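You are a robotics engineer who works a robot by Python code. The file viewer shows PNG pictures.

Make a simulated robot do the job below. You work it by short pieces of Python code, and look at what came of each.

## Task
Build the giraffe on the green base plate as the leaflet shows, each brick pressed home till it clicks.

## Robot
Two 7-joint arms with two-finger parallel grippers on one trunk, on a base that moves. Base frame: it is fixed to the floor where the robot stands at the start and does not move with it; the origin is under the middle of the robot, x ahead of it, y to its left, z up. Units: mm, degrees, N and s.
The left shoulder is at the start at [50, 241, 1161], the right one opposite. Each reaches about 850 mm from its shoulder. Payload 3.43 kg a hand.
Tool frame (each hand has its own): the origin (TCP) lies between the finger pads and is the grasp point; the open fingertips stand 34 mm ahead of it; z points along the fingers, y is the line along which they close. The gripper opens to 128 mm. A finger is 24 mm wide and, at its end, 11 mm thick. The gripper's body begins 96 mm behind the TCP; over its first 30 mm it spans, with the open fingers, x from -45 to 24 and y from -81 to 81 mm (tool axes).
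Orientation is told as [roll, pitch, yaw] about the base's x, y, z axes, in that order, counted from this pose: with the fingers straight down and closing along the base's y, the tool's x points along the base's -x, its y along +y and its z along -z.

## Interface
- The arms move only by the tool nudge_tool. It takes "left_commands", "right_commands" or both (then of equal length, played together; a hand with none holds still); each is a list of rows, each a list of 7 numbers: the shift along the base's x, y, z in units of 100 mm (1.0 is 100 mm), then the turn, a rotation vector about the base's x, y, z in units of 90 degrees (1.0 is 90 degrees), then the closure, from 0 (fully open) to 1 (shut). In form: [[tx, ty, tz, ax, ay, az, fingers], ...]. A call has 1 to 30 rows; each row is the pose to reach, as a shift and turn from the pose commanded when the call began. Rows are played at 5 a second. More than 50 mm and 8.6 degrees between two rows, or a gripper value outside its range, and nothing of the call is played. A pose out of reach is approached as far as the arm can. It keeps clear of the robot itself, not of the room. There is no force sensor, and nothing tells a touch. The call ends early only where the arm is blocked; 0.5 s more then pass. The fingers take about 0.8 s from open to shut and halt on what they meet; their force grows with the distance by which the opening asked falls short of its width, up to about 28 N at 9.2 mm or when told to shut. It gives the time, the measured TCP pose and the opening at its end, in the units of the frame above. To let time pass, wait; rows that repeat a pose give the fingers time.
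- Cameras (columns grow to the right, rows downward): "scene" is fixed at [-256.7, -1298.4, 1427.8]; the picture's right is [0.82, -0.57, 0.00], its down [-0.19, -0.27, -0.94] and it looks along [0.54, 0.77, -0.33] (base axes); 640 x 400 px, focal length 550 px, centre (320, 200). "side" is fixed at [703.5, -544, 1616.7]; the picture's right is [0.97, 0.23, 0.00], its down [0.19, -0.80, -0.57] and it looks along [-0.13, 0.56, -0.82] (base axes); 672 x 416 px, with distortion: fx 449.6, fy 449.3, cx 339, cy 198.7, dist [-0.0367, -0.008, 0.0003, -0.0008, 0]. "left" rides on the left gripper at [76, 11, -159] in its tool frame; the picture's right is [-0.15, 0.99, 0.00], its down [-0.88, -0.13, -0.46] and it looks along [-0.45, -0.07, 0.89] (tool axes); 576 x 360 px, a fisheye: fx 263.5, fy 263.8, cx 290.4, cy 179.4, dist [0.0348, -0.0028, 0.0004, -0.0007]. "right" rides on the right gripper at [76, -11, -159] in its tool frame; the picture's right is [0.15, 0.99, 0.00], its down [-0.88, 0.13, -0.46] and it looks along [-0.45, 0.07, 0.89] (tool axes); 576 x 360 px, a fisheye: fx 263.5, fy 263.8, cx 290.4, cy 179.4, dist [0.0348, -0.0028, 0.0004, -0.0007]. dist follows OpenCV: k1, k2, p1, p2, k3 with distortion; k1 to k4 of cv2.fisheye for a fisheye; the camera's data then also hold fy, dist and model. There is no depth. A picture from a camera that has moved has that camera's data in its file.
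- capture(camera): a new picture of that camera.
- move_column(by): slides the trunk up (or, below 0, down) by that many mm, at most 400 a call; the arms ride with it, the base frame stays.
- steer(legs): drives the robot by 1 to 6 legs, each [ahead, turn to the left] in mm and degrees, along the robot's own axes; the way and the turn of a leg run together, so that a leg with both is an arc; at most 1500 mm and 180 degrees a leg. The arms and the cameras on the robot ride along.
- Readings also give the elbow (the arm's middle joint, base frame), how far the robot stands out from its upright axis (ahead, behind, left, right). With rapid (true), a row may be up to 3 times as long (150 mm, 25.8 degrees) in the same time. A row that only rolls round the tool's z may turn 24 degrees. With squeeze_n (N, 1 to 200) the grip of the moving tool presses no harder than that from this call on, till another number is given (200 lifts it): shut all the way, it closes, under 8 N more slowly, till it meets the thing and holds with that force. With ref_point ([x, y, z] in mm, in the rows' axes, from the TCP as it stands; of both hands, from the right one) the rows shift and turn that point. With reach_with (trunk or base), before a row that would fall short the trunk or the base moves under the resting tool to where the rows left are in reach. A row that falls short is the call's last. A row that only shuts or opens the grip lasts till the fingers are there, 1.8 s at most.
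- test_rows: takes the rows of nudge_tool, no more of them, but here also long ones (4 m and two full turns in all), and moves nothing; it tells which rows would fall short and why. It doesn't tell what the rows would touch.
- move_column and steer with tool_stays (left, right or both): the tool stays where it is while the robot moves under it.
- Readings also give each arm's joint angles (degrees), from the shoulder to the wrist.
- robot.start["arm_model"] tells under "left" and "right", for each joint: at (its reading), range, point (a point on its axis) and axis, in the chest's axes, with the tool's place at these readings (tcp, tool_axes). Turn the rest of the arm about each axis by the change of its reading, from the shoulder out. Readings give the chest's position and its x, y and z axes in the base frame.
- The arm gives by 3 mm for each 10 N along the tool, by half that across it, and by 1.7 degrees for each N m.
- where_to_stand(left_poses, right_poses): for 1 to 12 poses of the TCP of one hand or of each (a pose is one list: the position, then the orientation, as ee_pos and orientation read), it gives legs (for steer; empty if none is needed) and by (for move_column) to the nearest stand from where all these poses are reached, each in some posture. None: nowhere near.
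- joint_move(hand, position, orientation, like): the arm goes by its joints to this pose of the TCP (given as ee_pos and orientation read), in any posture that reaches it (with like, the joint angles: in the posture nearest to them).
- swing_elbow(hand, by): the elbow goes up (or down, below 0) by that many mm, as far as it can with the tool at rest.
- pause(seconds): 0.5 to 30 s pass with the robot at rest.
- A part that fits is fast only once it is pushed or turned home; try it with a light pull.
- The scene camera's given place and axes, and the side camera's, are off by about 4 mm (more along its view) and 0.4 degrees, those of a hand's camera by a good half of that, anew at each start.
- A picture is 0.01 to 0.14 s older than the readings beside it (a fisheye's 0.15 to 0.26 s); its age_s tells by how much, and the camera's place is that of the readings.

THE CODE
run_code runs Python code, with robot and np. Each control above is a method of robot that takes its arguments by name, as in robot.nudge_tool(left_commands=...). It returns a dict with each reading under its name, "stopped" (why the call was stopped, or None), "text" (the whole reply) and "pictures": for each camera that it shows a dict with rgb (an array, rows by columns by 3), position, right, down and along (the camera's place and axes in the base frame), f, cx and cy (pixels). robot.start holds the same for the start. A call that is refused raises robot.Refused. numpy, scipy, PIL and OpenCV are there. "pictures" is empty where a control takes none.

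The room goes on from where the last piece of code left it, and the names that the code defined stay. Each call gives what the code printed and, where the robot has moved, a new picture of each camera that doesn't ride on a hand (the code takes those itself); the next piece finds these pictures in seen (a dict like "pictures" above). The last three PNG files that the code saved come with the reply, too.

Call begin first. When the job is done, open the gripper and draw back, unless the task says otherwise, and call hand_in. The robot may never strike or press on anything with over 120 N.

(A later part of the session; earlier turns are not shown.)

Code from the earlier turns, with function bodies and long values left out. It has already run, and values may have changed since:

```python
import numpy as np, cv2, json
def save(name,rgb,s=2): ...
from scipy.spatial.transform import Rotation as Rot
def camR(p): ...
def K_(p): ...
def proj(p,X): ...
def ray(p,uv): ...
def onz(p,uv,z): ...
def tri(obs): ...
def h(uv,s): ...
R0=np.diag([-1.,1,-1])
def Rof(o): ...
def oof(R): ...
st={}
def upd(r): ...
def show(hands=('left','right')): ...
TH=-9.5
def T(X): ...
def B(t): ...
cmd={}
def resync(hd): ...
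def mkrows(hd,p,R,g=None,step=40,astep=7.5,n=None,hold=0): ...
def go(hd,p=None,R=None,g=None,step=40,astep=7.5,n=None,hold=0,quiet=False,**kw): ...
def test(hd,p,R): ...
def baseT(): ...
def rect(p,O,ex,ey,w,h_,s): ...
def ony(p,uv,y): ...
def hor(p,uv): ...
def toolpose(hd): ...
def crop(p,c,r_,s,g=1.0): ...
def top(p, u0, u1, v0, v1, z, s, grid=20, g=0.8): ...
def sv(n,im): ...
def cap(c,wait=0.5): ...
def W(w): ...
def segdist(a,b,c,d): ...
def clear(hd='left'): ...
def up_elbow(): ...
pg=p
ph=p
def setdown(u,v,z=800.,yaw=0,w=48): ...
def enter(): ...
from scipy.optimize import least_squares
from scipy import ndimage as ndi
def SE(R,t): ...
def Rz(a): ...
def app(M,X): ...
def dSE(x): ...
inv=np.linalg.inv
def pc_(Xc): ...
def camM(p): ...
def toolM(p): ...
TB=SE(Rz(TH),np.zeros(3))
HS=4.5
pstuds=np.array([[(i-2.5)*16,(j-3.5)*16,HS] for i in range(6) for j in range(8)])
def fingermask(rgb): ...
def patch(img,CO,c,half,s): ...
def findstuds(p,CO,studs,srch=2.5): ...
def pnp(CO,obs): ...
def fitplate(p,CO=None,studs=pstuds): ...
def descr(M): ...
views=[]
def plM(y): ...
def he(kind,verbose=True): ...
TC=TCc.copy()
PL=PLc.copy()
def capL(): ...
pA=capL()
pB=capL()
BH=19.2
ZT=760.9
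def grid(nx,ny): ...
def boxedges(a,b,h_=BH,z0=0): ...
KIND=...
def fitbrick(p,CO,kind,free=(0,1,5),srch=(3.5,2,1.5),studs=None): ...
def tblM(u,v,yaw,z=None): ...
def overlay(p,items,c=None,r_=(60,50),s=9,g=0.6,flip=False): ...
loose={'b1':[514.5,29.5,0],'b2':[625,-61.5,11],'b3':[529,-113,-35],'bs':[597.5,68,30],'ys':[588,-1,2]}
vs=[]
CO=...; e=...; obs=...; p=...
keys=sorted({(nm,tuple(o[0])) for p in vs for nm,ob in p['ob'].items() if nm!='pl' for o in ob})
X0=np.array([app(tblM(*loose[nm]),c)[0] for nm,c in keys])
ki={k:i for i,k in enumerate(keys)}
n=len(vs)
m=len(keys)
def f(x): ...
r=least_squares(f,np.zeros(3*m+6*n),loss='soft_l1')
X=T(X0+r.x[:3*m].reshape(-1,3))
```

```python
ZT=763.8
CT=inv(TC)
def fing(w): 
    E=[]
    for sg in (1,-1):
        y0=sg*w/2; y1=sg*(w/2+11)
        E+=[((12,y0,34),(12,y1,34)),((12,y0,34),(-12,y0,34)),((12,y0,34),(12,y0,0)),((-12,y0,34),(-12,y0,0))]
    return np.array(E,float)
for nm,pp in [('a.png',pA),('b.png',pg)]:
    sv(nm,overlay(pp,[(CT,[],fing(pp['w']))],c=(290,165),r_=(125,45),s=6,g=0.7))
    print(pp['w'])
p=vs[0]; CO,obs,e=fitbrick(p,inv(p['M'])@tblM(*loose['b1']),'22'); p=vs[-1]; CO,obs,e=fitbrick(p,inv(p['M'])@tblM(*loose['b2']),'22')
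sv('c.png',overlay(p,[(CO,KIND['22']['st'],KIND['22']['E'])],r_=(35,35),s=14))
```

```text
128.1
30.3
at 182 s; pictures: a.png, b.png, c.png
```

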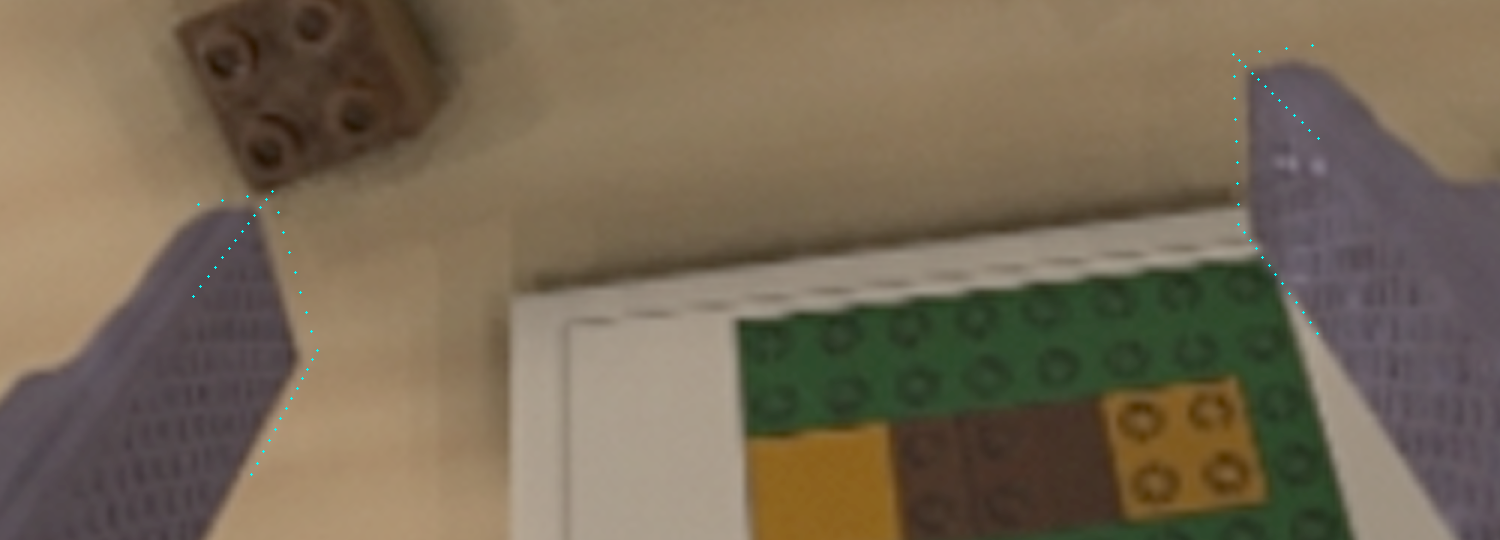

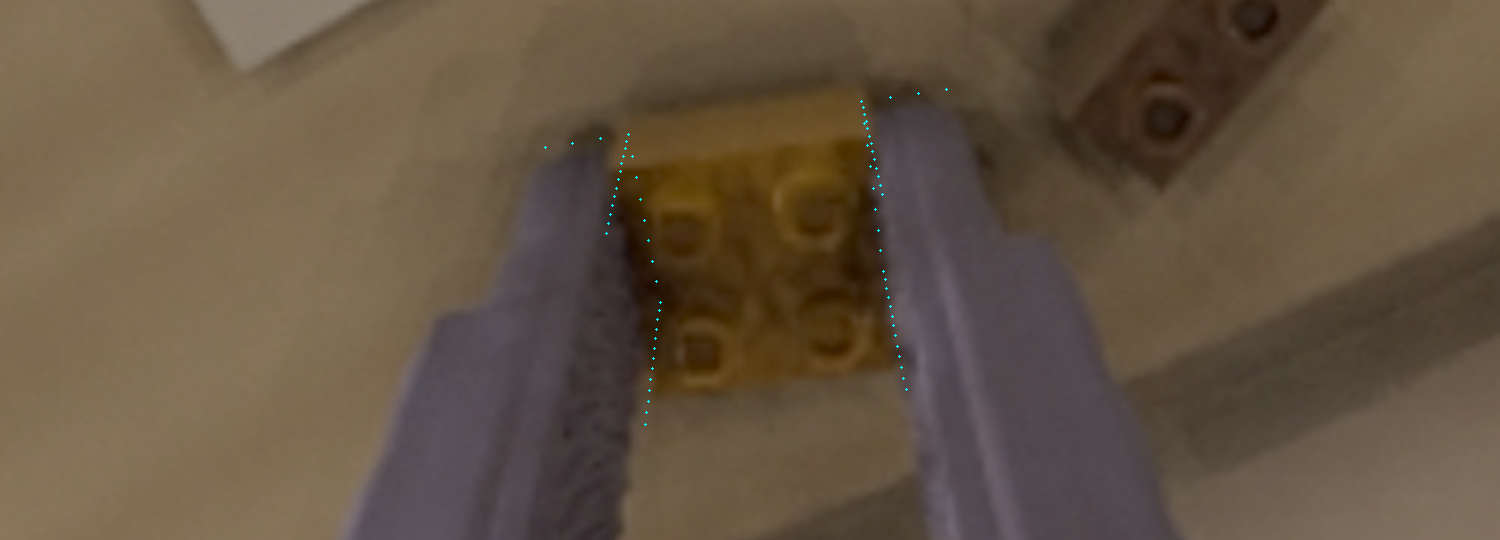

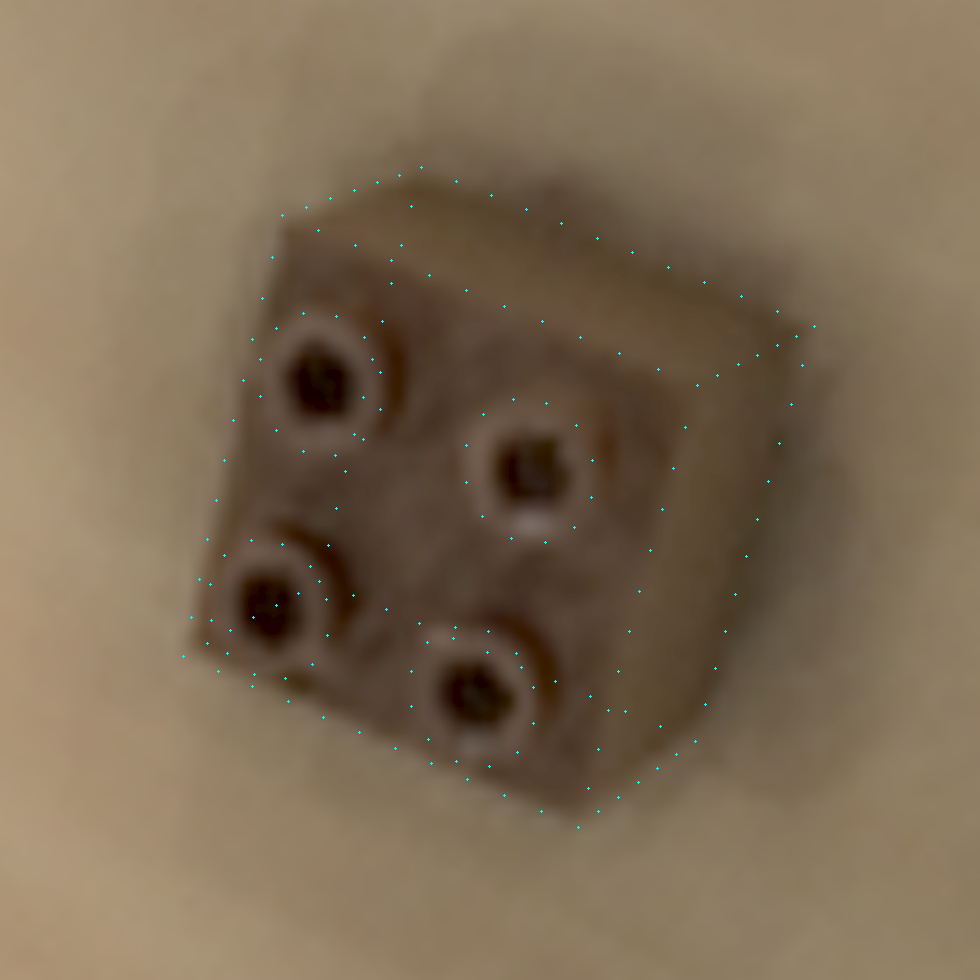

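```python
def inhandM(d): return SE(R0,[0,0,34+d])
def hdesc(H,d=0):
    M=inv(inhandM(d))@H; return np.r_[M[:3,3],Rot.from_matrix(M[:3,:3]).as_euler('xyz',degrees=True)]
hand={}
def hover_pick(nm,kind,off=(0,0),w=50,z=838):
    u,v,yaw=loose[nm]; o=Rz(yaw)@np.array([off[0],off[1],0])
    go('left',B([u+o[0],v+o[1],z]),[0,0,TH+yaw],g=W(w),quiet=True)
    p=capL(); CO,obs,e=fitbrick(p,inv(p['M'])@tblM(u,v,yaw),kind,srch=(5,2.5,1.5)); d=descr(p['M']@CO)
    print(nm,len(obs),round(e,2),d[[0,1,5]],'q',st['left_joint angles'])
    if e<0.6 and len(obs)>=2: loose[nm]=[d[0],d[1],yaw+((d[5]-yaw+180)%360-180)]
    return p,CO,e
def grab(nm,kind,d=7,off=(0,0)):
    u,v,yaw=loose[nm]; o=Rz(yaw)@np.array([off[0],off[1],0]); u+=o[0]; v+=o[1]
    go('left',B([u,v,ZT+34+d+12]),[0,0,TH+yaw],quiet=True)
    go('left',B([u,v,ZT+34+d]),step=6,hold=1)
    go('left',g=W(16),hold=3,quiet=True)
    p=capL(); H0=inhandM(d)@SE(np.eye(3),[-off[0],-off[1],0])
    CO,obs,e=fitbrick(p,CT@H0,kind); print('gripped w',p['w'],len(obs),round(e,2),hdesc(TC@CO,d))
    go('left',B([u,v,ZT+34+d+45]),quiet=True,step=15)
    p=capL(); CO,obs,e=fitbrick(p,CO,kind); print('lifted  w',p['w'],len(obs),round(e,2),hdesc(TC@CO,d))
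    hand.update(H=TC@CO,kind=kind,d=d,nm=nm,p=p)
    sv('hand.png',overlay(p,[(CO,KIND[kind]['st'],KIND[kind]['E'])],r_=(45,40) if kind!='26' else (60,75),s=11 if kind!='26' else 7,flip=True))
loose.update(b1=[512.7,29,0],b2=[623,-60,11],b3=[528.7,-111.2,-34],bs=[597,67.7,30.4],ys=[587.4,0.3,1.7])
hover_pick('b1','22'); grab('b1','22',7)
```

```text
b1 4 0.14 [513.93  27.92   0.08] q [73.1, 66.6, -108.5, 139.1, 58.7, -74.0, 78.2]
left T [513.51  28.04 803.5 ] o [0.1, -0.1, -9.4] err [-0.39  0.19 -1.3 ] [ 0.08 -0.12  0.02] w 50.5 elbT [ 443.73  299.04 1148.8 ] q [68.6, 64.0, -110.1, 134.7, 53.6, -70.6, 78.9]
gripped w 30.8 3 0.14 [ 0.85 -0.27  0.   -0.    0.   -0.49]
lifted  w 30.8 4 0.79 [ 1.   -0.52  0.   -0.    0.    1.29]
at 189 s; pictures: scene, side, hand.png
```

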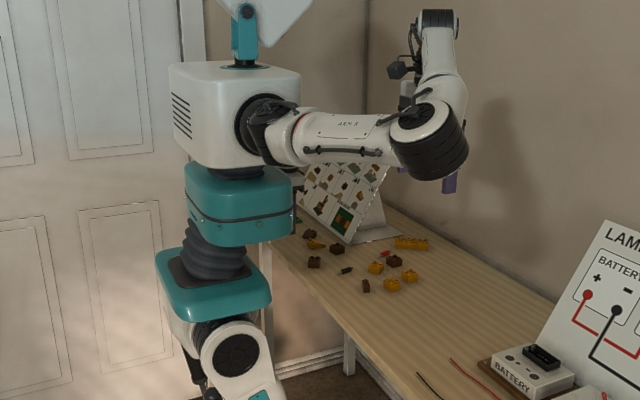

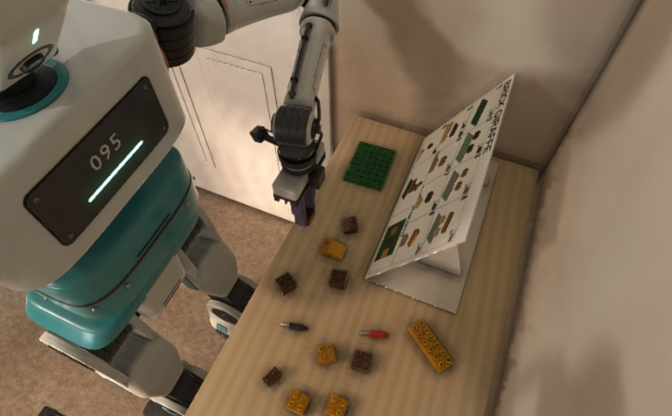

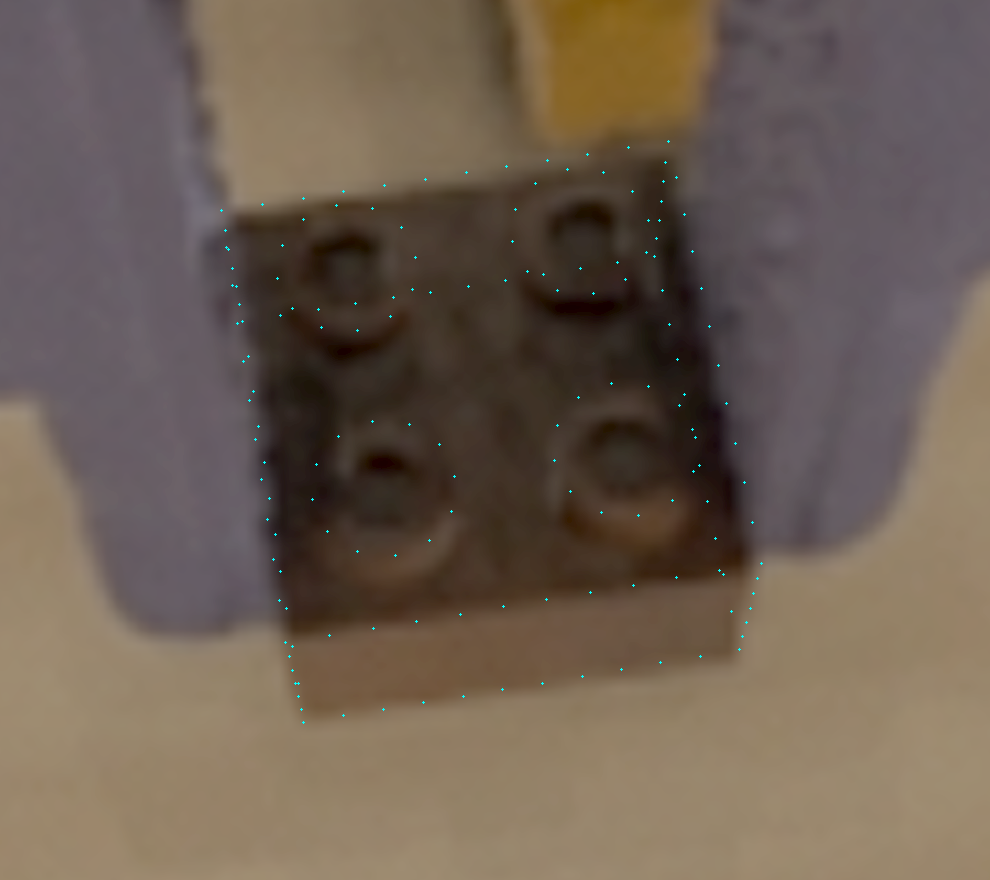

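```python
def lin(p):
    if 'lin' not in p: p['lin']=((p['rgb']/255.)**2.2).astype(np.float32)
    return p['lin']
def edgeobs(p,CO,edges,srch=2.0,seg=11,trim=3.0,usemask=False,ming=0):
    img=lin(p); out=[]; fm=fingermask(p['rgb']).astype(np.float32) if usemask else None
    ts=np.arange(-srch-1.5,srch+1.51,0.125)
    for k,(a,b) in enumerate(np.array(edges,float)):
        Ln=np.linalg.norm(b-a); d=(b-a)/Ln; n=max(1,int(round((Ln-2*trim)/seg))); ss=np.linspace(trim,Ln-trim,n+1)
        for i in range(n):
            P=a+np.linspace(ss[i],ss[i+1],14)[:,None]*d; uv=pc_(app(CO,P)); t=uv[-1]-uv[0]
            if np.linalg.norm(t)<2: continue
            t/=np.linalg.norm(t); nn=np.array([-t[1],t[0]])
            S_=(uv[:,None]+ts[None,:,None]*nn).astype(np.float32)
            if S_.min()<2 or S_[...,0].max()>573 or S_[...,1].max()>240: continue
            if usemask and cv2.remap(fm,S_[...,0],S_[...,1],cv2.INTER_LINEAR).mean()>0.03: continue
            pr_=cv2.remap(img,S_[...,0],S_[...,1],cv2.INTER_CUBIC).mean(0)
            g=np.linalg.norm(ndi.gaussian_filter1d(pr_,3,axis=0,order=1),axis=1)*8
            ok=np.abs(ts)<=srch; j=np.argmax(g*ok)
            if abs(ts[j])>=srch-0.01: continue
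            w=np.clip(g-0.6*g[j],0,None)*(np.abs(ts-ts[j])<1.2); o=(w*ts).sum()/w.sum()
            mid=P.mean(0); c=g[j]/(np.linalg.norm(pr_[j])+0.01)
            if c<ming: continue
            out.append((mid,pc_(app(CO,mid))[0]+o*nn,nn,c,k,o))
    return out
def eres(CO,eo): 
    if not eo: return np.zeros(0)
    return ((pc_(app(CO,np.array([o[0] for o in eo])))-np.array([o[1] for o in eo]))*np.array([o[2] for o in eo])).sum(1)
def fitedges(p,CO,edges,free=(0,5),srch=(3,1.8,1.5),**kw):
    free=list(free)
    for s_ in srch:
        eo=edgeobs(p,CO,edges,s_,**kw)
        def mk(y): x=np.zeros(6); x[free]=y; return CO@dSE(x)
        r=least_squares(lambda y:eres(mk(y),eo),np.zeros(len(free)),loss='soft_l1',f_scale=0.3); CO=mk(r.x)
    return CO,eo,r.fun
def ey(x,z,b=15.9): return ((x,-b,z),(x,b,z))
def ex(y,z,a,a0=None): return ((-a if a0 is None else a0,y,z),(a,y,z))
HE={'22':[ey(15.9,BH),ey(-15.9,BH),ey(-15.9,0)]}
for pp in (hand['p'],):
    for fr in [(0,5),(0,2,5)]:
        CO,eo,res=fitedges(pp,CT@inhandM(7)@SE(np.eye(3),[0.8,-0.4,0]),HE['22'],free=fr); print(hdesc(TC@CO,7),res,[o[4] for o in eo],np.array([o[3] for o in eo]))
for pp in (pg,ph):
    CO,eo,res=fitedges(pp,CT@inhandM(2.5)@SE(np.eye(3),[0.8,-0.4,0]),HE['22'],srch=(5,2,1.5)); print(hdesc(TC@CO,2.5),res)
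PT=6.4
def plate_edges(CO):
    c=inv(CO)[:3,3]; a,b=47.9,63.9; E=[]
    for sg in (1,-1):
        z=-PT if sg*c[0]>a else 0; E.append(ey(sg*a,z,b))
        z=-PT if sg*c[1]>b else 0; E.append(ex(sg*b,z,a))
    return E
for pp in views[:12]:
    eo=edgeobs(pp,pp['CO'],plate_edges(pp['CO']),2.5,usemask=True); res=eres(pp['CO'],eo); k=np.array([o[4] for o in eo])
    print(inv(pp['CO'])[:3,3].round(),[ (round(float(np.median(res[k==i])),2),int((k==i).sum())) for i in range(4) if (k==i).any()])
```

```text
[ 0.54 -0.4   0.    0.    0.   -0.38] [ 0.02  0.05 -0.16 -0.11  0.15  0.06] [0, 0, 1, 1, 2, 2] [0.49 0.84 0.52 0.58 0.47 0.46]
[ 0.58 -0.4  -0.11 -0.    0.   -0.38] [ 0.    0.04 -0.16 -0.11  0.17  0.08] [0, 0, 1, 1, 2, 2] [0.49 0.76 0.52 0.58 0.44 0.46]
[ 2.84 -0.4   0.   -0.    0.    0.11] [ 0.34  0.04 -0.05 -0.05 -0.19]
[ 2.63 -0.4   0.   -0.    0.   -0.18] [ 0.16  0.5  -0.16 -0.15  0.02 -0.11]
[-10. -72. 240.] [(-2.18, 11), (0.18, 8), (0.18, 4), (0.85, 7)]
[-10. -49. 220.] [(-2.01, 2), (-0.07, 8), (0.3, 7), (-0.15, 1)]
[ -9. -33. 239.] [(-2.19, 10), (0.16, 6), (0.4, 9), (-0.1, 1)]
[-26. -44. 270.] [(-0.3, 3), (1.04, 6), (1.33, 11), (-0.11, 1)]
[-47. -35. 231.] [(-0.17, 9), (0.13, 5), (0.15, 6), (-2.2, 8)]
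[-52. -14. 219.] [(-0.03, 8), (2.2, 4), (-0.45, 11), (0.15, 8)]
[-39.  11. 239.] [(-0.11, 4), (0.42, 5), (0.18, 8), (-1.89, 7)]
[-54.  32. 219.] [(-0.75, 8), (2.24, 8), (-0.19, 7), (-0.08, 5)]
[-34.  46. 240.] [(0.02, 9), (0.37, 1), (0.04, 7), (-0.08, 6)]
[-12.  63. 224.] [(-1.78, 6), (0.23, 1), (0.03, 8), (0.3, 7)]
[-42.  11. 291.] [(0.04, 8), (0.4, 4), (0.01, 5), (-0.38, 8)]
[-12. -60. 213.] [(-1.99, 2), (0.09, 8), (0.45, 6), (-0.18, 1)]
at 189 s; pictures: none, as the robot has not moved
```

```python
HY,HYAW=-0.4,-0.25
def greenok(p,CO,c):
    if 'gm' not in p:
        a=cv2.GaussianBlur(p['rgb'],(0,0),0.8).astype(float); p['gm']=((a[...,1]>a[...,0]*1.12)&(a[...,1]>a[...,2]*1.1)).astype(np.float32)
    return patch(p['gm'],CO,c,5,1)[0].mean()>0.93
def plate_pose(p,tiltsig=0.3):
    CO0=inv(p['M'])@PL; CO=CO0
    for s_ in (3.5,2,1.5):
        obs=findstuds(p,CO,[c for c in pstuds if greenok(p,CO,c)],s_)
        X=np.array([o[0] for o in obs]); uv=np.array([o[1] for o in obs]); w=np.array([o[2] for o in obs])[:,None]
        f=lambda x:np.r_[((pc_(app(CO0@dSE(x),X))-uv)*w/0.12).ravel(),x[3:5]/tiltsig,x[2]/3]
        r=least_squares(f,np.zeros(6),loss='soft_l1'); CO=CO0@dSE(r.x)
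    return CO,len(obs),np.sqrt(np.mean((pc_(app(CO,X))-uv)**2))
def meas_hand(p,free=(0,),srch=(2.5,1.5)):
    CO,eo,res=fitedges(p,CT@hand['H'],HE[hand['kind']],free=free,srch=srch)
    return CO,res
def pdesc(M): return np.r_[M[:3,3],Rot.from_matrix(M[:3,:3]).as_euler('xyz',degrees=True)]
def target(y,layer,yaw=-90,x=0): return SE(Rz(yaw),[x,y,layer*BH])
def goM(M,**kw): return go('left',M[:3,3],M[:3,:3],**kw)
def look(tg,label='',pic=None):
    p=capL(); CP,n,e=plate_pose(p); CH,res=meas_hand(p)
    M=inv(CP)@CT@hand['H']; err=np.r_[M[:3,3]-tg[:3,3],Rot.from_matrix(M[:3,:3]@tg[:3,:3].T).as_rotvec(degrees=True)]
    cz=(inv(PL)@p['cmd']@hand['H'])[2,3]-tg[2,3]; rz=(inv(PL)@toolM(p)@hand['H'])[2,3]-tg[2,3]
    print(label,'n',n,f'{e:.2f}','err',err,f'cmdz {cz:.1f} readz {rz:.1f}','hand dx %.2f'%(inv(hand['H'])@TC@CH)[0,3],'res %.2f'%np.abs(res).max(),'w',p['w'])
    p['CP']=CP; p['err']=err
    if pic: sv(pic,overlay(p,[(CT@hand['H'],[],KIND[hand['kind']]['E']),(CP@tg,[],KIND[hand['kind']]['E'][1::3],(255,80,255)),(CP,[c for c in pstuds if greenok(p,CP,c)],[],(255,255,0))],r_=(70,60),s=8,flip=True))
    return p,err
def shift(d,dyaw=0,**kw):
    # d in plate axes
    p,R=cmd['left']; return go('left',p+PL[:3,:3]@np.array(d,float),Rz(dyaw)@R,quiet=True,**kw)
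hand['H']=inhandM(7)@SE(Rz(HYAW),[0.55,HY,0])
tg=target(32,0)
go('left',B([540,150,880]),[0,0,TH-45],quiet=True)
goM(PL@SE(np.eye(3),[0,0,40])@tg@inv(hand['H']))
p,err=look(tg)
goM(PL@SE(np.eye(3),[0,0,9])@tg@inv(hand['H']),step=15)
p,err=look(tg,pic='a.png')
```

```text
left T [577.12 283.54 851.5 ] o [0.1, 0.1, -97.2] err [-0.53  0.32 -0.04] [ 0.09 -0.11  0.  ] w 30.8 elbT [ 306.08  339.98 1210.  ] q [75.9, 92.7, -100.0, 107.1, 83.0, -66.7, -71.9]
 n 16 0.16 err [ 0.9  -0.29 39.68 -0.41 -0.    0.11] cmdz 40.0 readz 38.8 hand dx -0.00 res 0.19 w 30.8
left T [577.46 283.29 818.5 ] o [0.2, 0.1, -97.1] err [-0.23  0.02 -2.04] [ 0.07 -0.21  0.1 ] w 30.8 elbT [ 321.52  339.22 1202.8 ] q [72.4, 89.9, -102.4, 104.3, 81.7, -60.9, -71.0]
 n 17 0.18 err [ 0.61 -0.53  7.6  -0.49 -0.07  0.06] cmdz 9.0 readz 6.9 hand dx 0.14 res 0.47 w 30.8
at 195 s; pictures: scene, side, a.png
```

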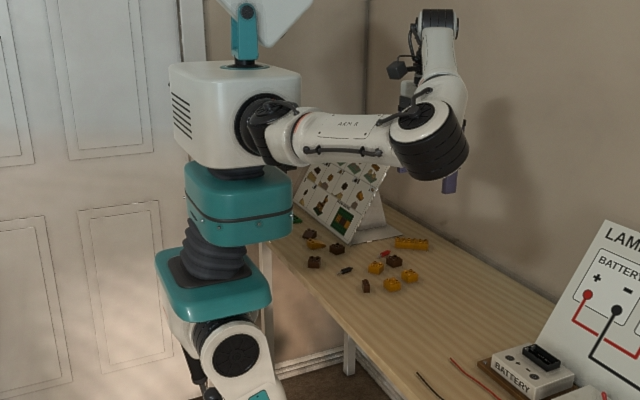

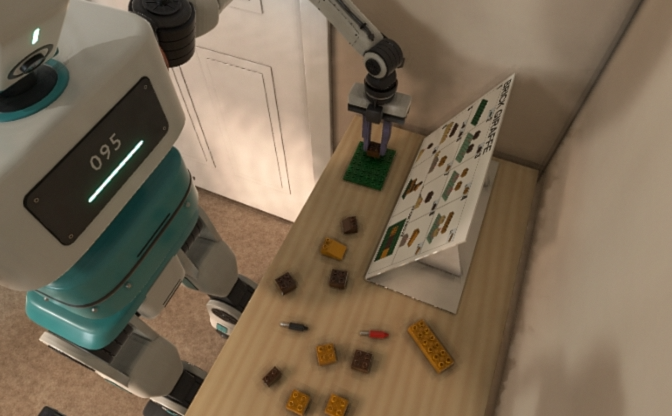

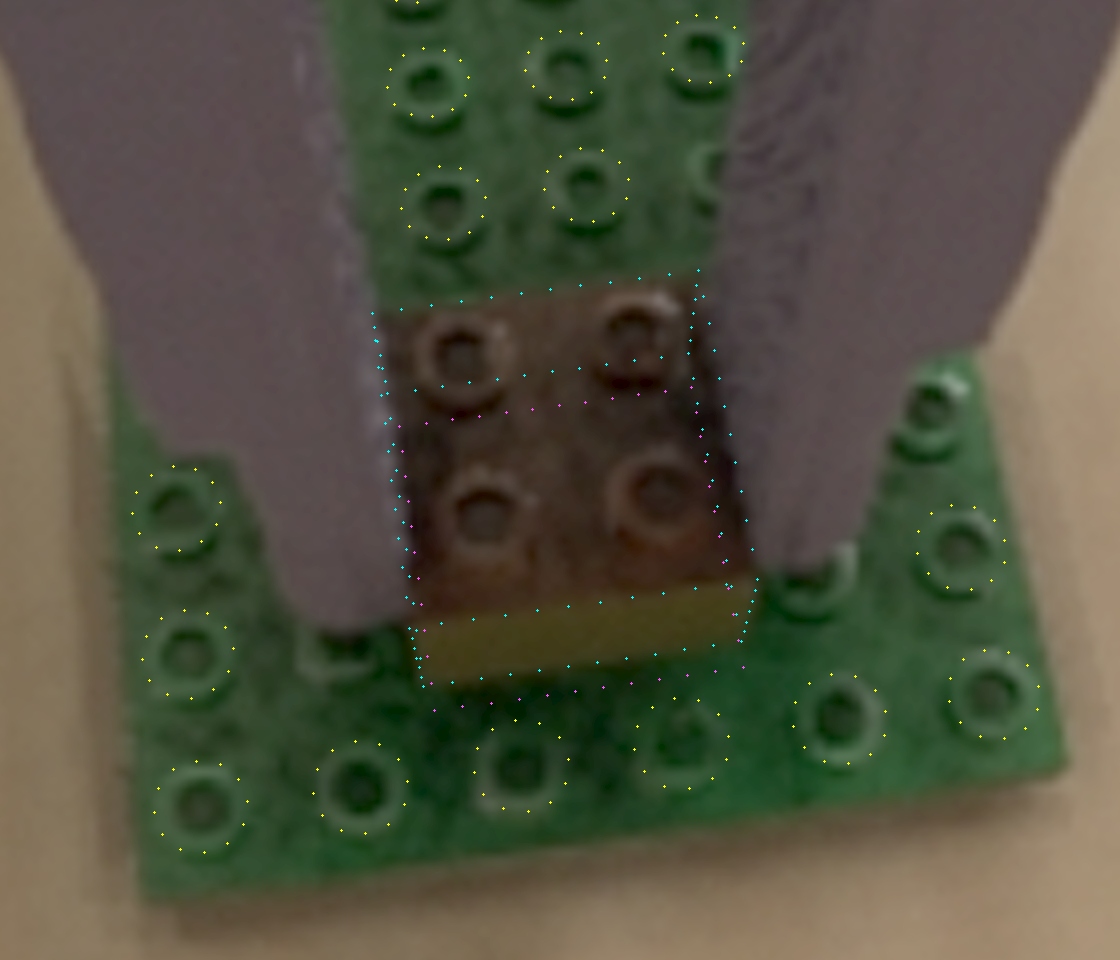

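```python
shift([-err[0],-err[1],-1.5]); p,err=look(tg)
shift([-err[0]*.7,-err[1]*.7,-1]); p,err=look(tg)
for i in range(5):
    shift([0,0,-1.5]); p,err=look(tg,pic='a.png')
```

```text
n 17 0.19 err [ 0.51 -0.47  6.63 -0.53  0.11  0.05] cmdz 7.5 readz 6.9 hand dx 0.13 res 0.42 w 30.8
 n 16 0.19 err [ 0.94  0.19  5.41 -0.53  0.04  0.07] cmdz 6.5 readz 4.8 hand dx 0.12 res 0.82 w 30.8
 n 16 0.22 err [ 0.59  0.38  4.03 -0.31  0.03  0.04] cmdz 5.0 readz 4.5 hand dx 0.18 res 0.58 w 30.8
 n 16 0.20 err [ 0.65  0.4   3.07 -0.45  0.06  0.06] cmdz 3.5 readz 3.1 hand dx 0.19 res 0.40 w 30.8
 n 16 0.22 err [ 0.68  0.34  2.66 -0.46 -0.04  0.1 ] cmdz 2.0 readz 2.7 hand dx 0.19 res 0.26 w 30.8
 n 16 0.19 err [ 0.67  0.38  2.76 -0.51 -0.1   0.17] cmdz 0.5 readz 2.7 hand dx 0.19 res 0.09 w 30.8
 n 16 0.20 err [ 0.66  0.35  2.67 -0.48  0.01  0.14] cmdz -1.0 readz 2.7 hand dx 0.24 res 0.21 w 30.8
at 201 s; pictures: scene, side, a.png
```

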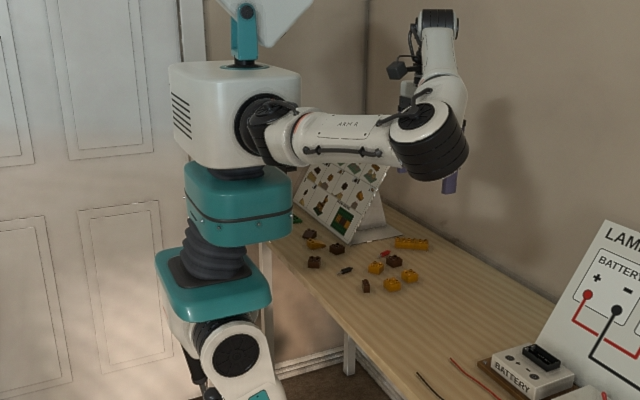

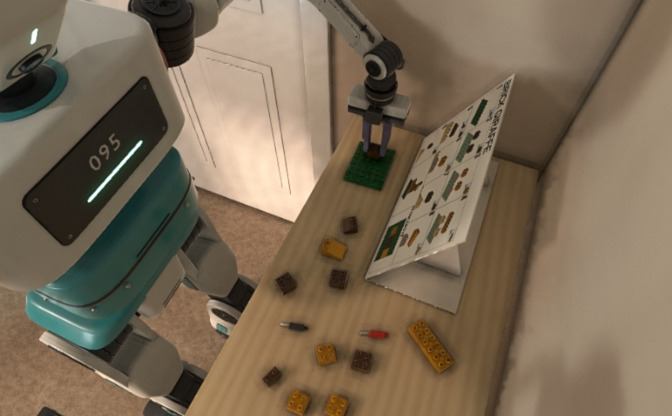

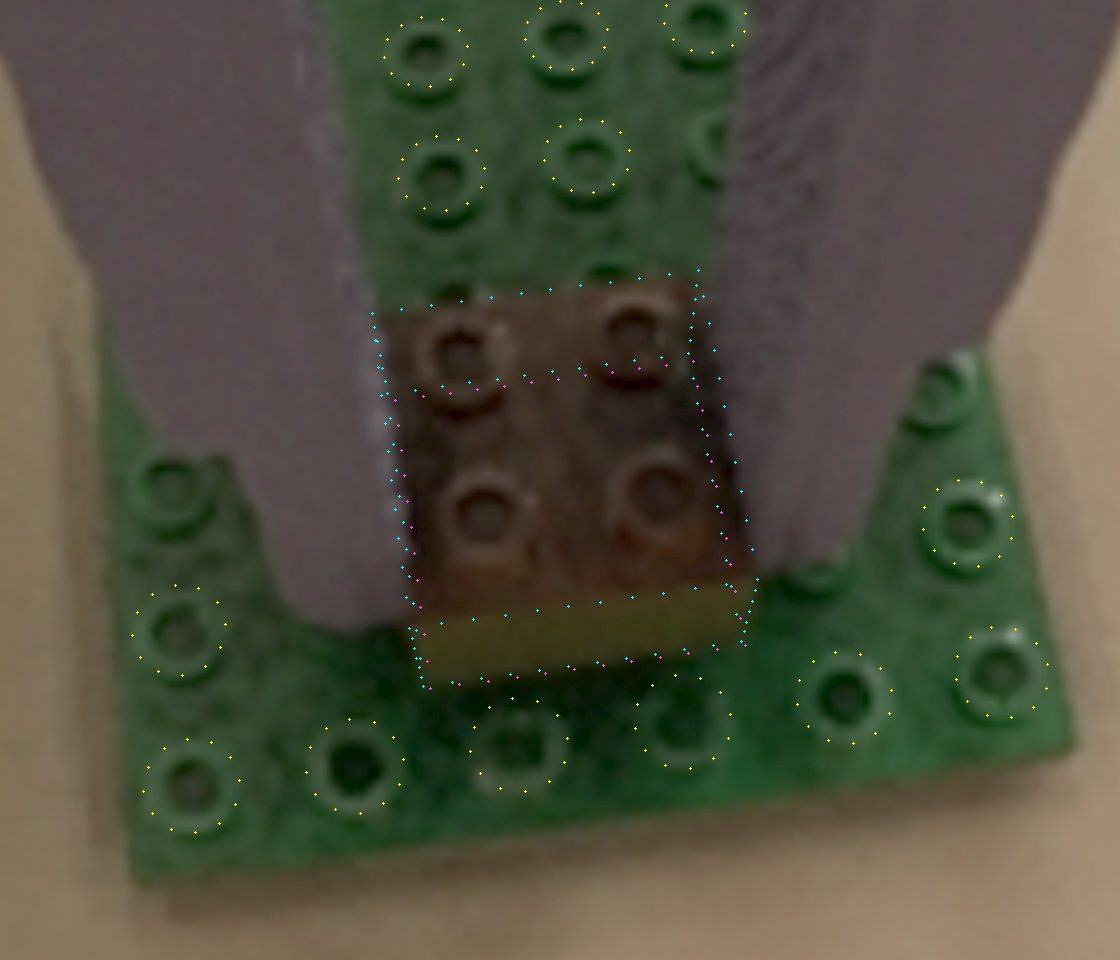

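```python
for i in range(4):
    shift([0,0,-1.5]); p,err=look(tg,pic='a.png')
    if err[2]<1.0: break
```

```text
n 9 0.60 err [0.67 0.52 1.02 3.7  0.03 0.12] cmdz -2.5 readz 2.6 hand dx 0.18 res 0.33 w 30.8
 n 9 0.39 err [0.67 0.63 0.57 5.12 0.02 0.07] cmdz -4.0 readz 2.6 hand dx 0.19 res 0.41 w 30.8
at 203 s; pictures: scene, side, a.png
```

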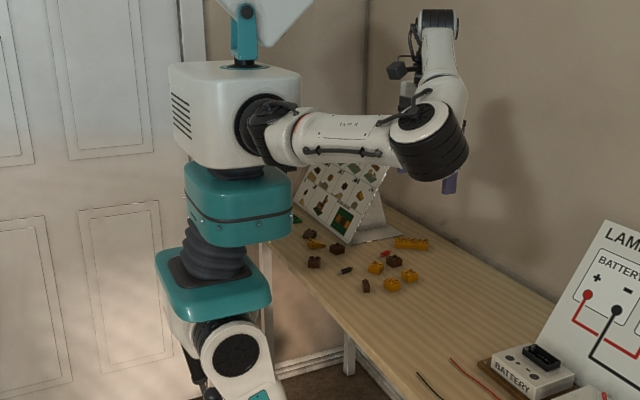

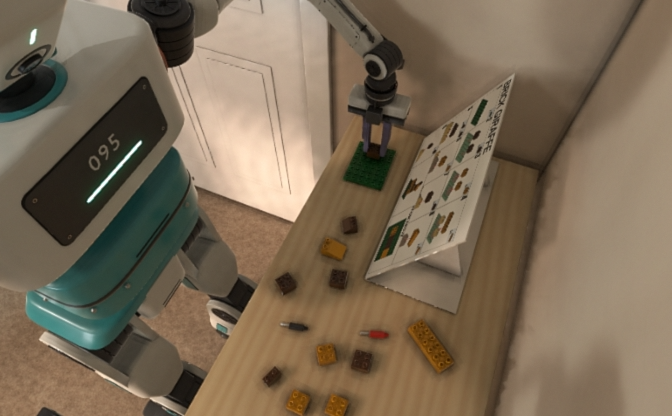

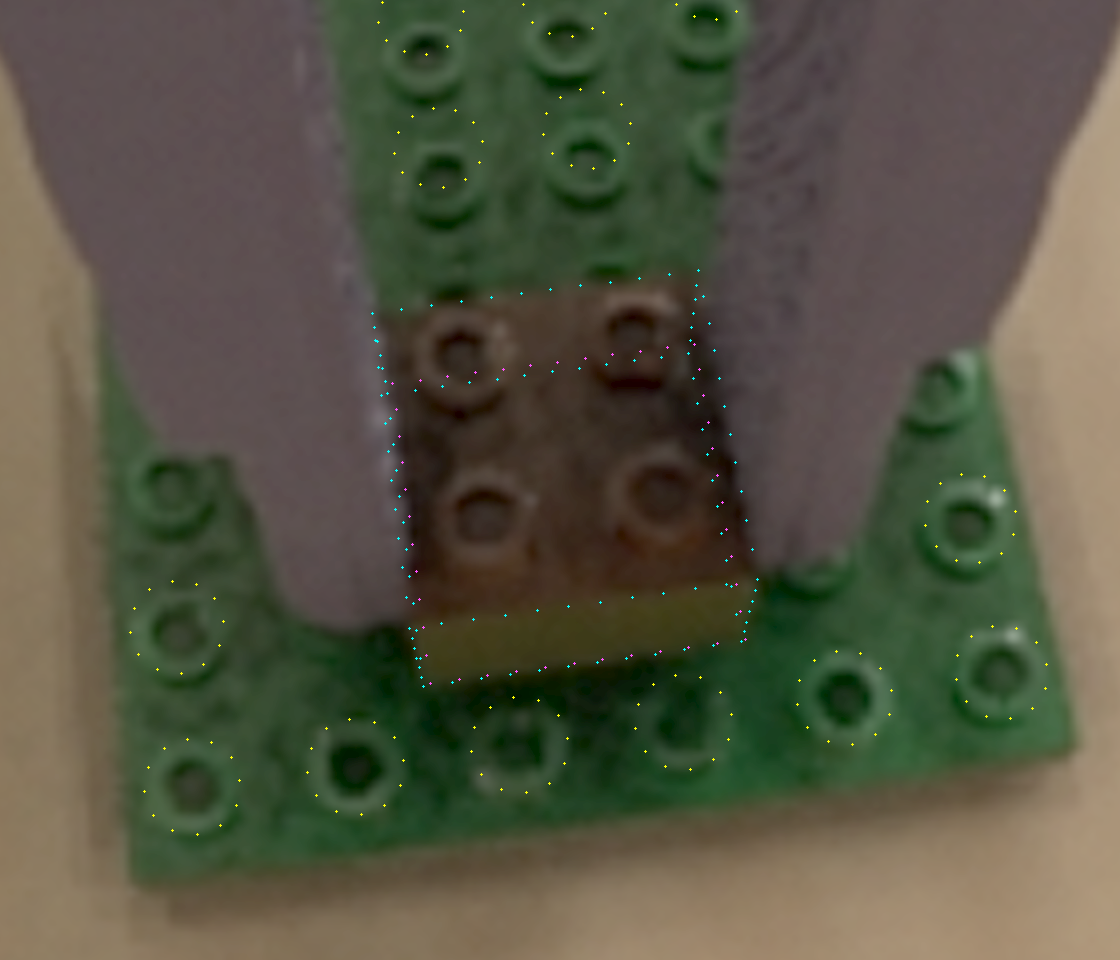

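```python
def plate_pose(p,tiltsig=0.3):
    CO0=inv(p['Mr'])@PL; CO=CO0
    for s_ in (3.5,2,1.5):
        obs=findstuds(p,CO,[c for c in pstuds if greenok(p,CO,c)],s_)
        X=np.array([o[0] for o in obs]); uv=np.array([o[1] for o in obs]); w=np.array([o[2] for o in obs])[:,None]
        def f(x): return ((pc_(app(CO0@dSE(x),X))-uv)*w/0.12).ravel()
        def g(x):
            r_=f(x); return np.r_[np.sign(r_)*np.sqrt(2*(np.sqrt(1+r_**2)-1)),x[3:5]/tiltsig,x[2]/3]
        r=least_squares(g,np.zeros(6)); CO=CO0@dSE(r.x)
    return CO,len(obs),np.sqrt(np.mean((pc_(app(CO,X))-uv)**2))
p,err=look(tg)
for i in range(3):
    shift([0,0,-1.5]); p,err=look(tg,pic='a.png')
    if err[2]<1.0: break
```

```text
n 16 0.20 err [ 0.69  0.31  2.57 -0.51 -0.1   0.15] cmdz -4.0 readz 2.6 hand dx 0.21 res 0.35 w 30.8
 n 16 0.24 err [ 0.67  0.3   2.56 -0.69 -0.12  0.16] cmdz -5.5 readz 2.6 hand dx 0.13 res 0.75 w 30.8
 n 16 0.16 err [ 0.7   0.39  2.58 -0.46 -0.22  0.21] cmdz -7.0 readz 2.7 hand dx 0.11 res 1.04 w 30.8
 n 16 0.15 err [ 0.69  0.42  2.42 -0.46 -0.16  0.24] cmdz -8.5 readz 2.6 hand dx 0.19 res 0.41 w 30.8
at 206 s; pictures: scene, side, a.png
```

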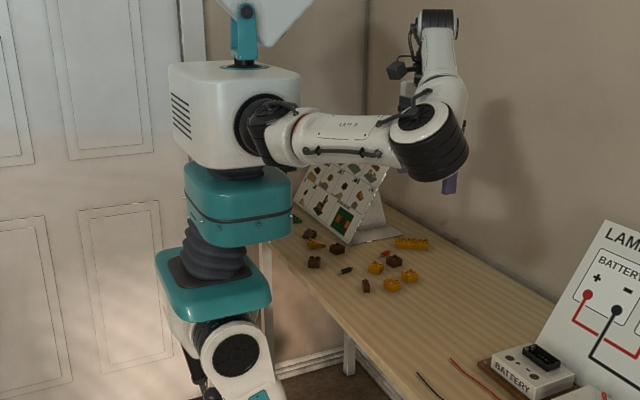

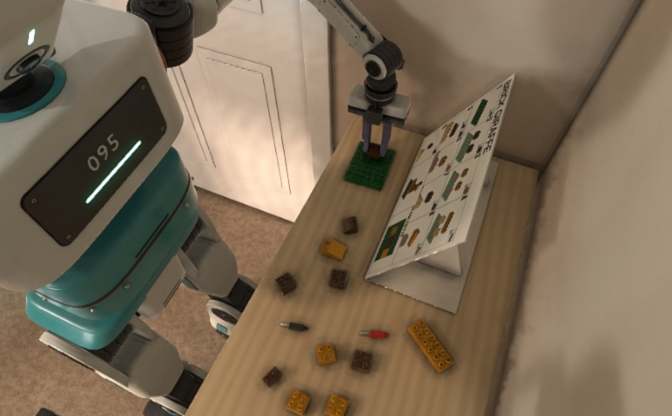

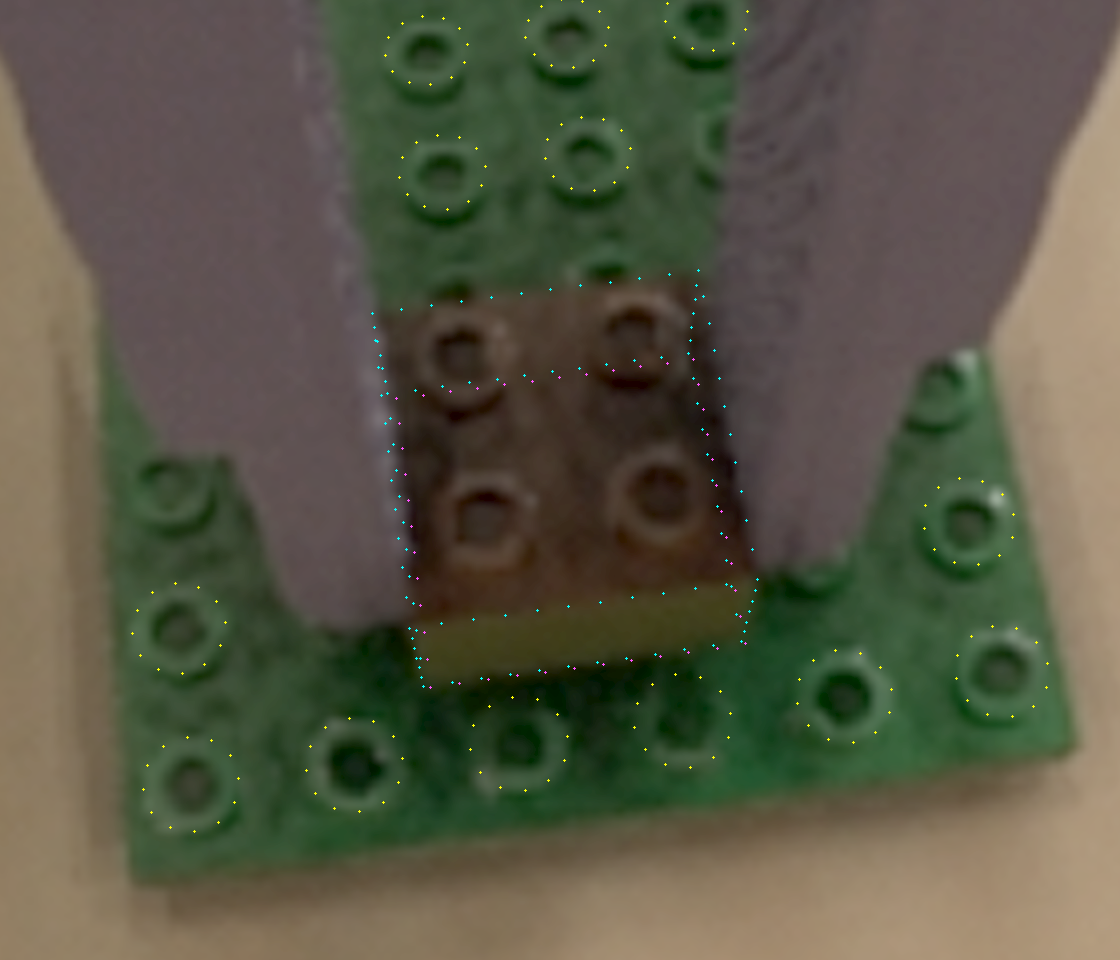

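```python
shift([0,0,11]); p,err=look(tg,'ease')
shift([0,0,3]); p,err=look(tg,'up')
shift([0,0,3]); p,err=look(tg,'up',pic='a.png')
```

```text
ease n 16 0.18 err [-0.54  0.4   2.44 -0.34 -0.21  0.02] cmdz 2.5 readz 3.0 hand dx 0.12 res 1.08 w 30.8
up n 16 0.16 err [ 0.7  -0.06  5.15 -0.38  0.02 -0.06] cmdz 5.5 readz 5.1 hand dx 0.16 res 1.01 w 30.8
up n 16 0.21 err [ 1.21  0.89  7.92 -0.39 -0.1  -0.05] cmdz 8.5 readz 6.8 hand dx 0.18 res 0.45 w 30.8
at 210 s; pictures: scene, side, a.png
```

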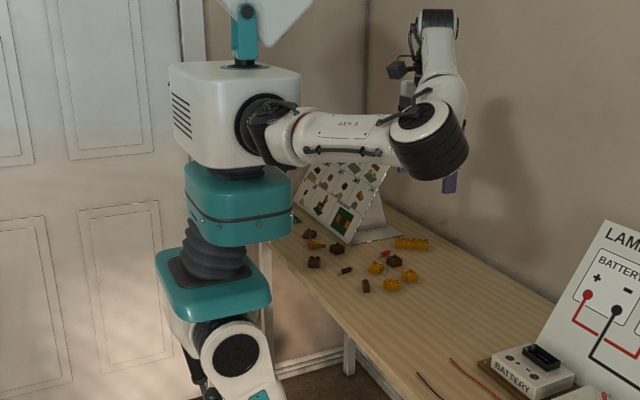

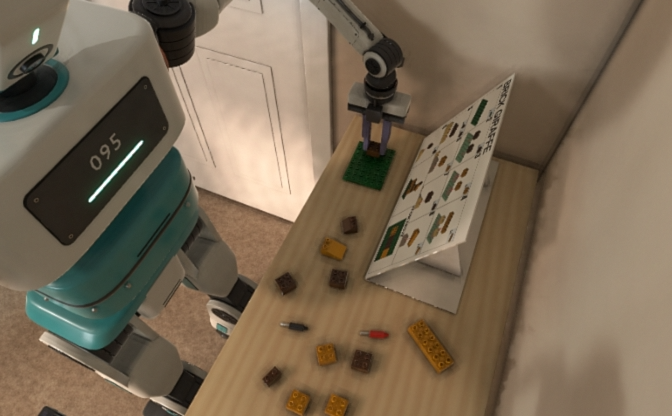

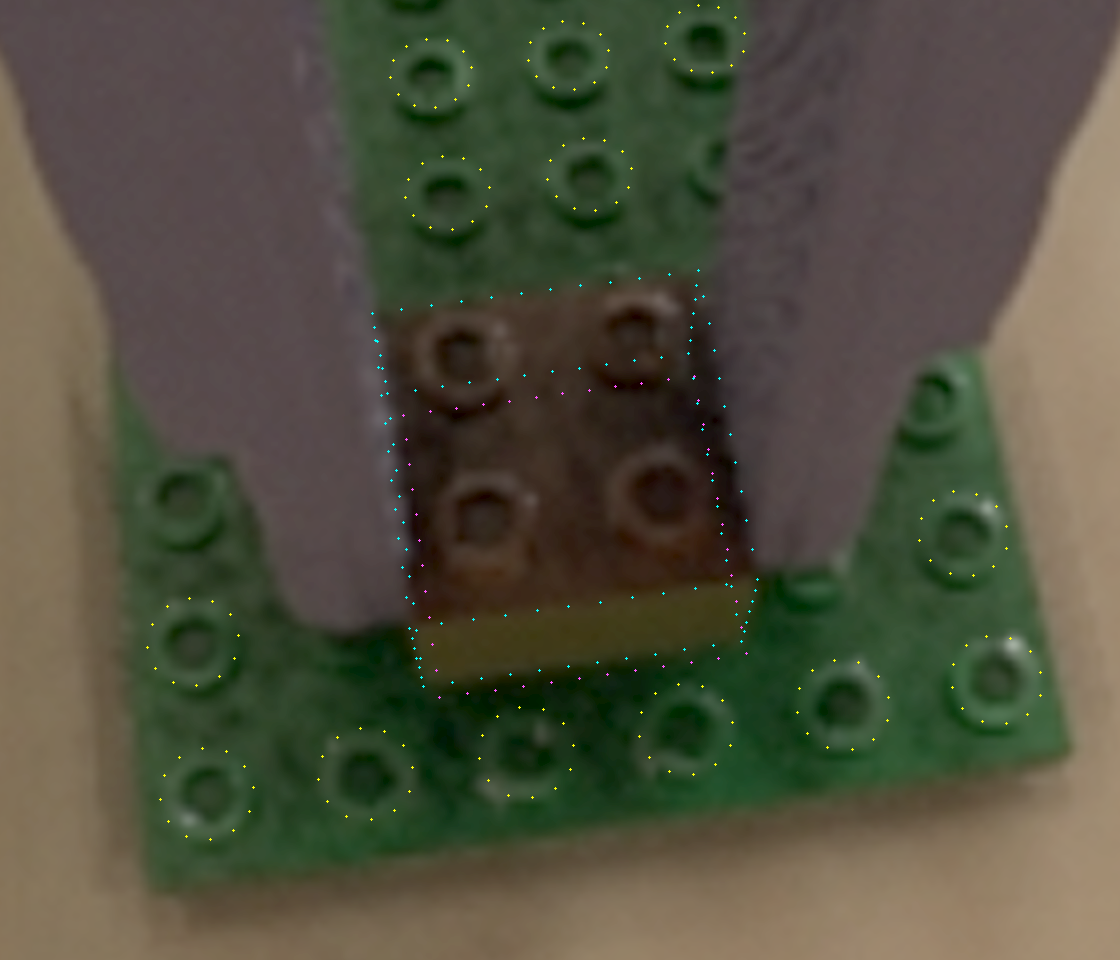

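```python
shift([-0.7,-0.5,-4]); p,err=look(tg,'down')
shift([0,0,-3.5]); p,err=look(tg,'rest')
def rd(): return (inv(PL)@toolM(p)@hand['H'])[:3,3]-tg[:3,3]
for d in [(0,-1.2),(0,-1.2),(0,2.4),(0,1.2),(0,1.2),(0,-2.4),(-1.2,0),(-1.2,0),(2.4,0),(1.2,0),(1.2,0),(-2.4,0)]:
    shift([d[0],d[1],0]); p,err=look(tg,str(d)); print('      cmd',(inv(PL)@p['cmd']@hand['H'])[:3,3]-tg[:3,3],'read',rd())
```

```text
down n 16 0.21 err [ 0.2   0.95  4.56 -0.19 -0.06 -0.1 ] cmdz 4.5 readz 4.5 hand dx 0.15 res 0.59 w 30.8
rest n 16 0.16 err [-0.3   0.15  2.49 -0.34 -0.09 -0.08] cmdz 1.0 readz 2.4 hand dx 0.14 res 1.06 w 30.8
(0, -1.2) n 16 0.15 err [-0.3   0.12  2.43 -0.29 -0.12 -0.07] cmdz 1.0 readz 1.7 hand dx 0.17 res 0.52 w 30.8
      cmd [-1.67 -0.84  1.  ] read [-2.18  0.1   1.66]
(0, -1.2) n 16 0.17 err [-0.34 -0.    2.22 -0.27 -0.17 -0.03] cmdz 1.0 readz 1.7 hand dx 0.13 res 1.20 w 30.8
      cmd [-1.67 -2.04  1.  ] read [-2.12 -0.23  1.66]
(0, 2.4) n 16 0.18 err [-0.3   0.09  2.34 -0.51 -0.2  -0.07] cmdz 1.0 readz 1.6 hand dx 0.11 res 0.57 w 30.8
      cmd [-1.67  0.36  1.  ] read [-2.05 -0.23  1.56]
(0, 1.2) n 16 0.19 err [-0.28  0.11  2.38 -0.49 -0.21 -0.07] cmdz 1.0 readz 1.6 hand dx 0.13 res 0.67 w 30.8
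      cmd [-1.67  1.56  1.  ] read [-2.06 -0.13  1.56]
(0, 1.2) n 16 0.17 err [-0.26  0.09  2.3  -0.54 -0.17 -0.08] cmdz 1.0 readz 2.0 hand dx 0.13 res 0.69 w 30.8
      cmd [-1.67  2.76  1.  ] read [-2.6   2.42  1.96]
(0, -2.4) n 16 0.17 err [-0.27  0.11  2.35 -0.34 -0.26 -0.08] cmdz 1.0 readz 2.1 hand dx 0.20 res 0.63 w 30.8
      cmd [-1.67  0.36  1.  ] read [-2.62  2.31  2.05]
(-1.2, 0) n 16 0.16 err [-0.28  0.12  2.41 -0.31 -0.26 -0.07] cmdz 1.0 readz 2.1 hand dx 0.10 res 1.26 w 30.8
      cmd [-2.87  0.36  1.  ] read [-2.62  2.31  2.05]
(-1.2, 0) n 16 0.15 err [-0.28  0.13  2.47 -0.36 -0.24 -0.1 ] cmdz 1.0 readz 1.9 hand dx 0.11 res 1.00 w 30.8
      cmd [-4.07  0.36  1.  ] read [-1.54  1.11  1.85]
(2.4, 0) n 16 0.16 err [-0.29  0.1   2.33 -0.39 -0.15 -0.12] cmdz 1.0 readz 1.9 hand dx 0.19 res 0.36 w 30.8
      cmd [-1.67  0.36  1.  ] read [-1.51  0.98  1.86]
(1.2, 0) n 16 0.18 err [-0.28  0.07  2.29 -0.39 -0.07 -0.06] cmdz 1.0 readz 2.9 hand dx 0.08 res 1.02 w 30.8
      cmd [-0.47  0.36  1.  ] read [-1.33  1.32  2.86]
(1.2, 0) n 16 0.17 err [-0.26  0.11  2.48 -0.36 -0.12 -0.03] cmdz 1.0 readz 2.0 hand dx 0.13 res 0.63 w 30.8
      cmd [0.73 0.36 1.  ] read [0.45 0.84 1.96]
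(-2.4, 0) n 16 0.15 err [-0.28  0.07  2.37 -0.41 -0.35 -0.05] cmdz 1.0 readz 2.2 hand dx 0.08 res 1.16 w 30.8
      cmd [-1.67  0.36  1.  ] read [0.33 0.3  2.16]
at 223 s; pictures: scene, side
```

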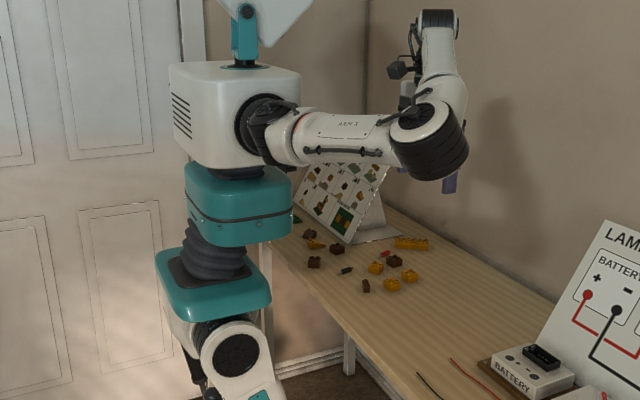

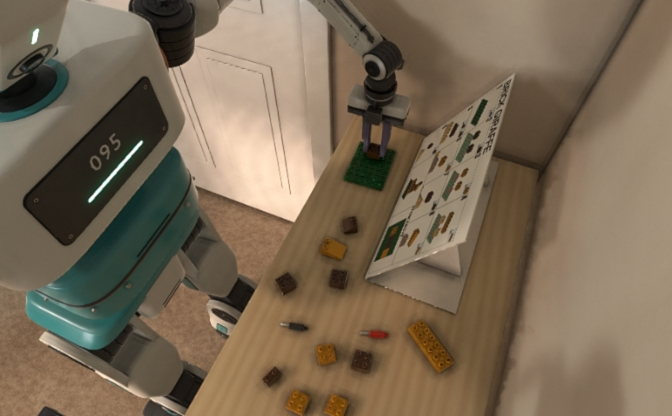

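```python
log=[p]
for i in range(7):
    shift([0,0,-2]); p,err=look(tg,pic='a.png'); log.append(p)
    if err[2]<1.0: break
```

```text
n 16 0.18 err [-0.28  0.06  2.31 -0.55 -0.44 -0.01] cmdz -1.0 readz 2.1 hand dx 0.12 res 1.13 w 30.8
 n 16 0.17 err [-0.28  0.08  2.37 -0.48 -0.36 -0.03] cmdz -3.0 readz 2.1 hand dx 0.15 res 0.62 w 30.8
 n 16 0.18 err [-0.26  0.07  2.4  -0.55 -0.31 -0.05] cmdz -5.0 readz 2.1 hand dx 0.11 res 0.64 w 30.8
 n 16 0.17 err [-0.26  0.04  2.24 -0.68 -0.32 -0.05] cmdz -7.0 readz 2.1 hand dx 0.17 res 0.61 w 30.8
 n 16 0.18 err [ 0.14 -0.6  -1.93 -0.21 -0.3  -0.01] cmdz -9.0 readz -2.1 hand dx 0.33 res 0.64 w 30.4
at 228 s; pictures: scene, side, a.png
```

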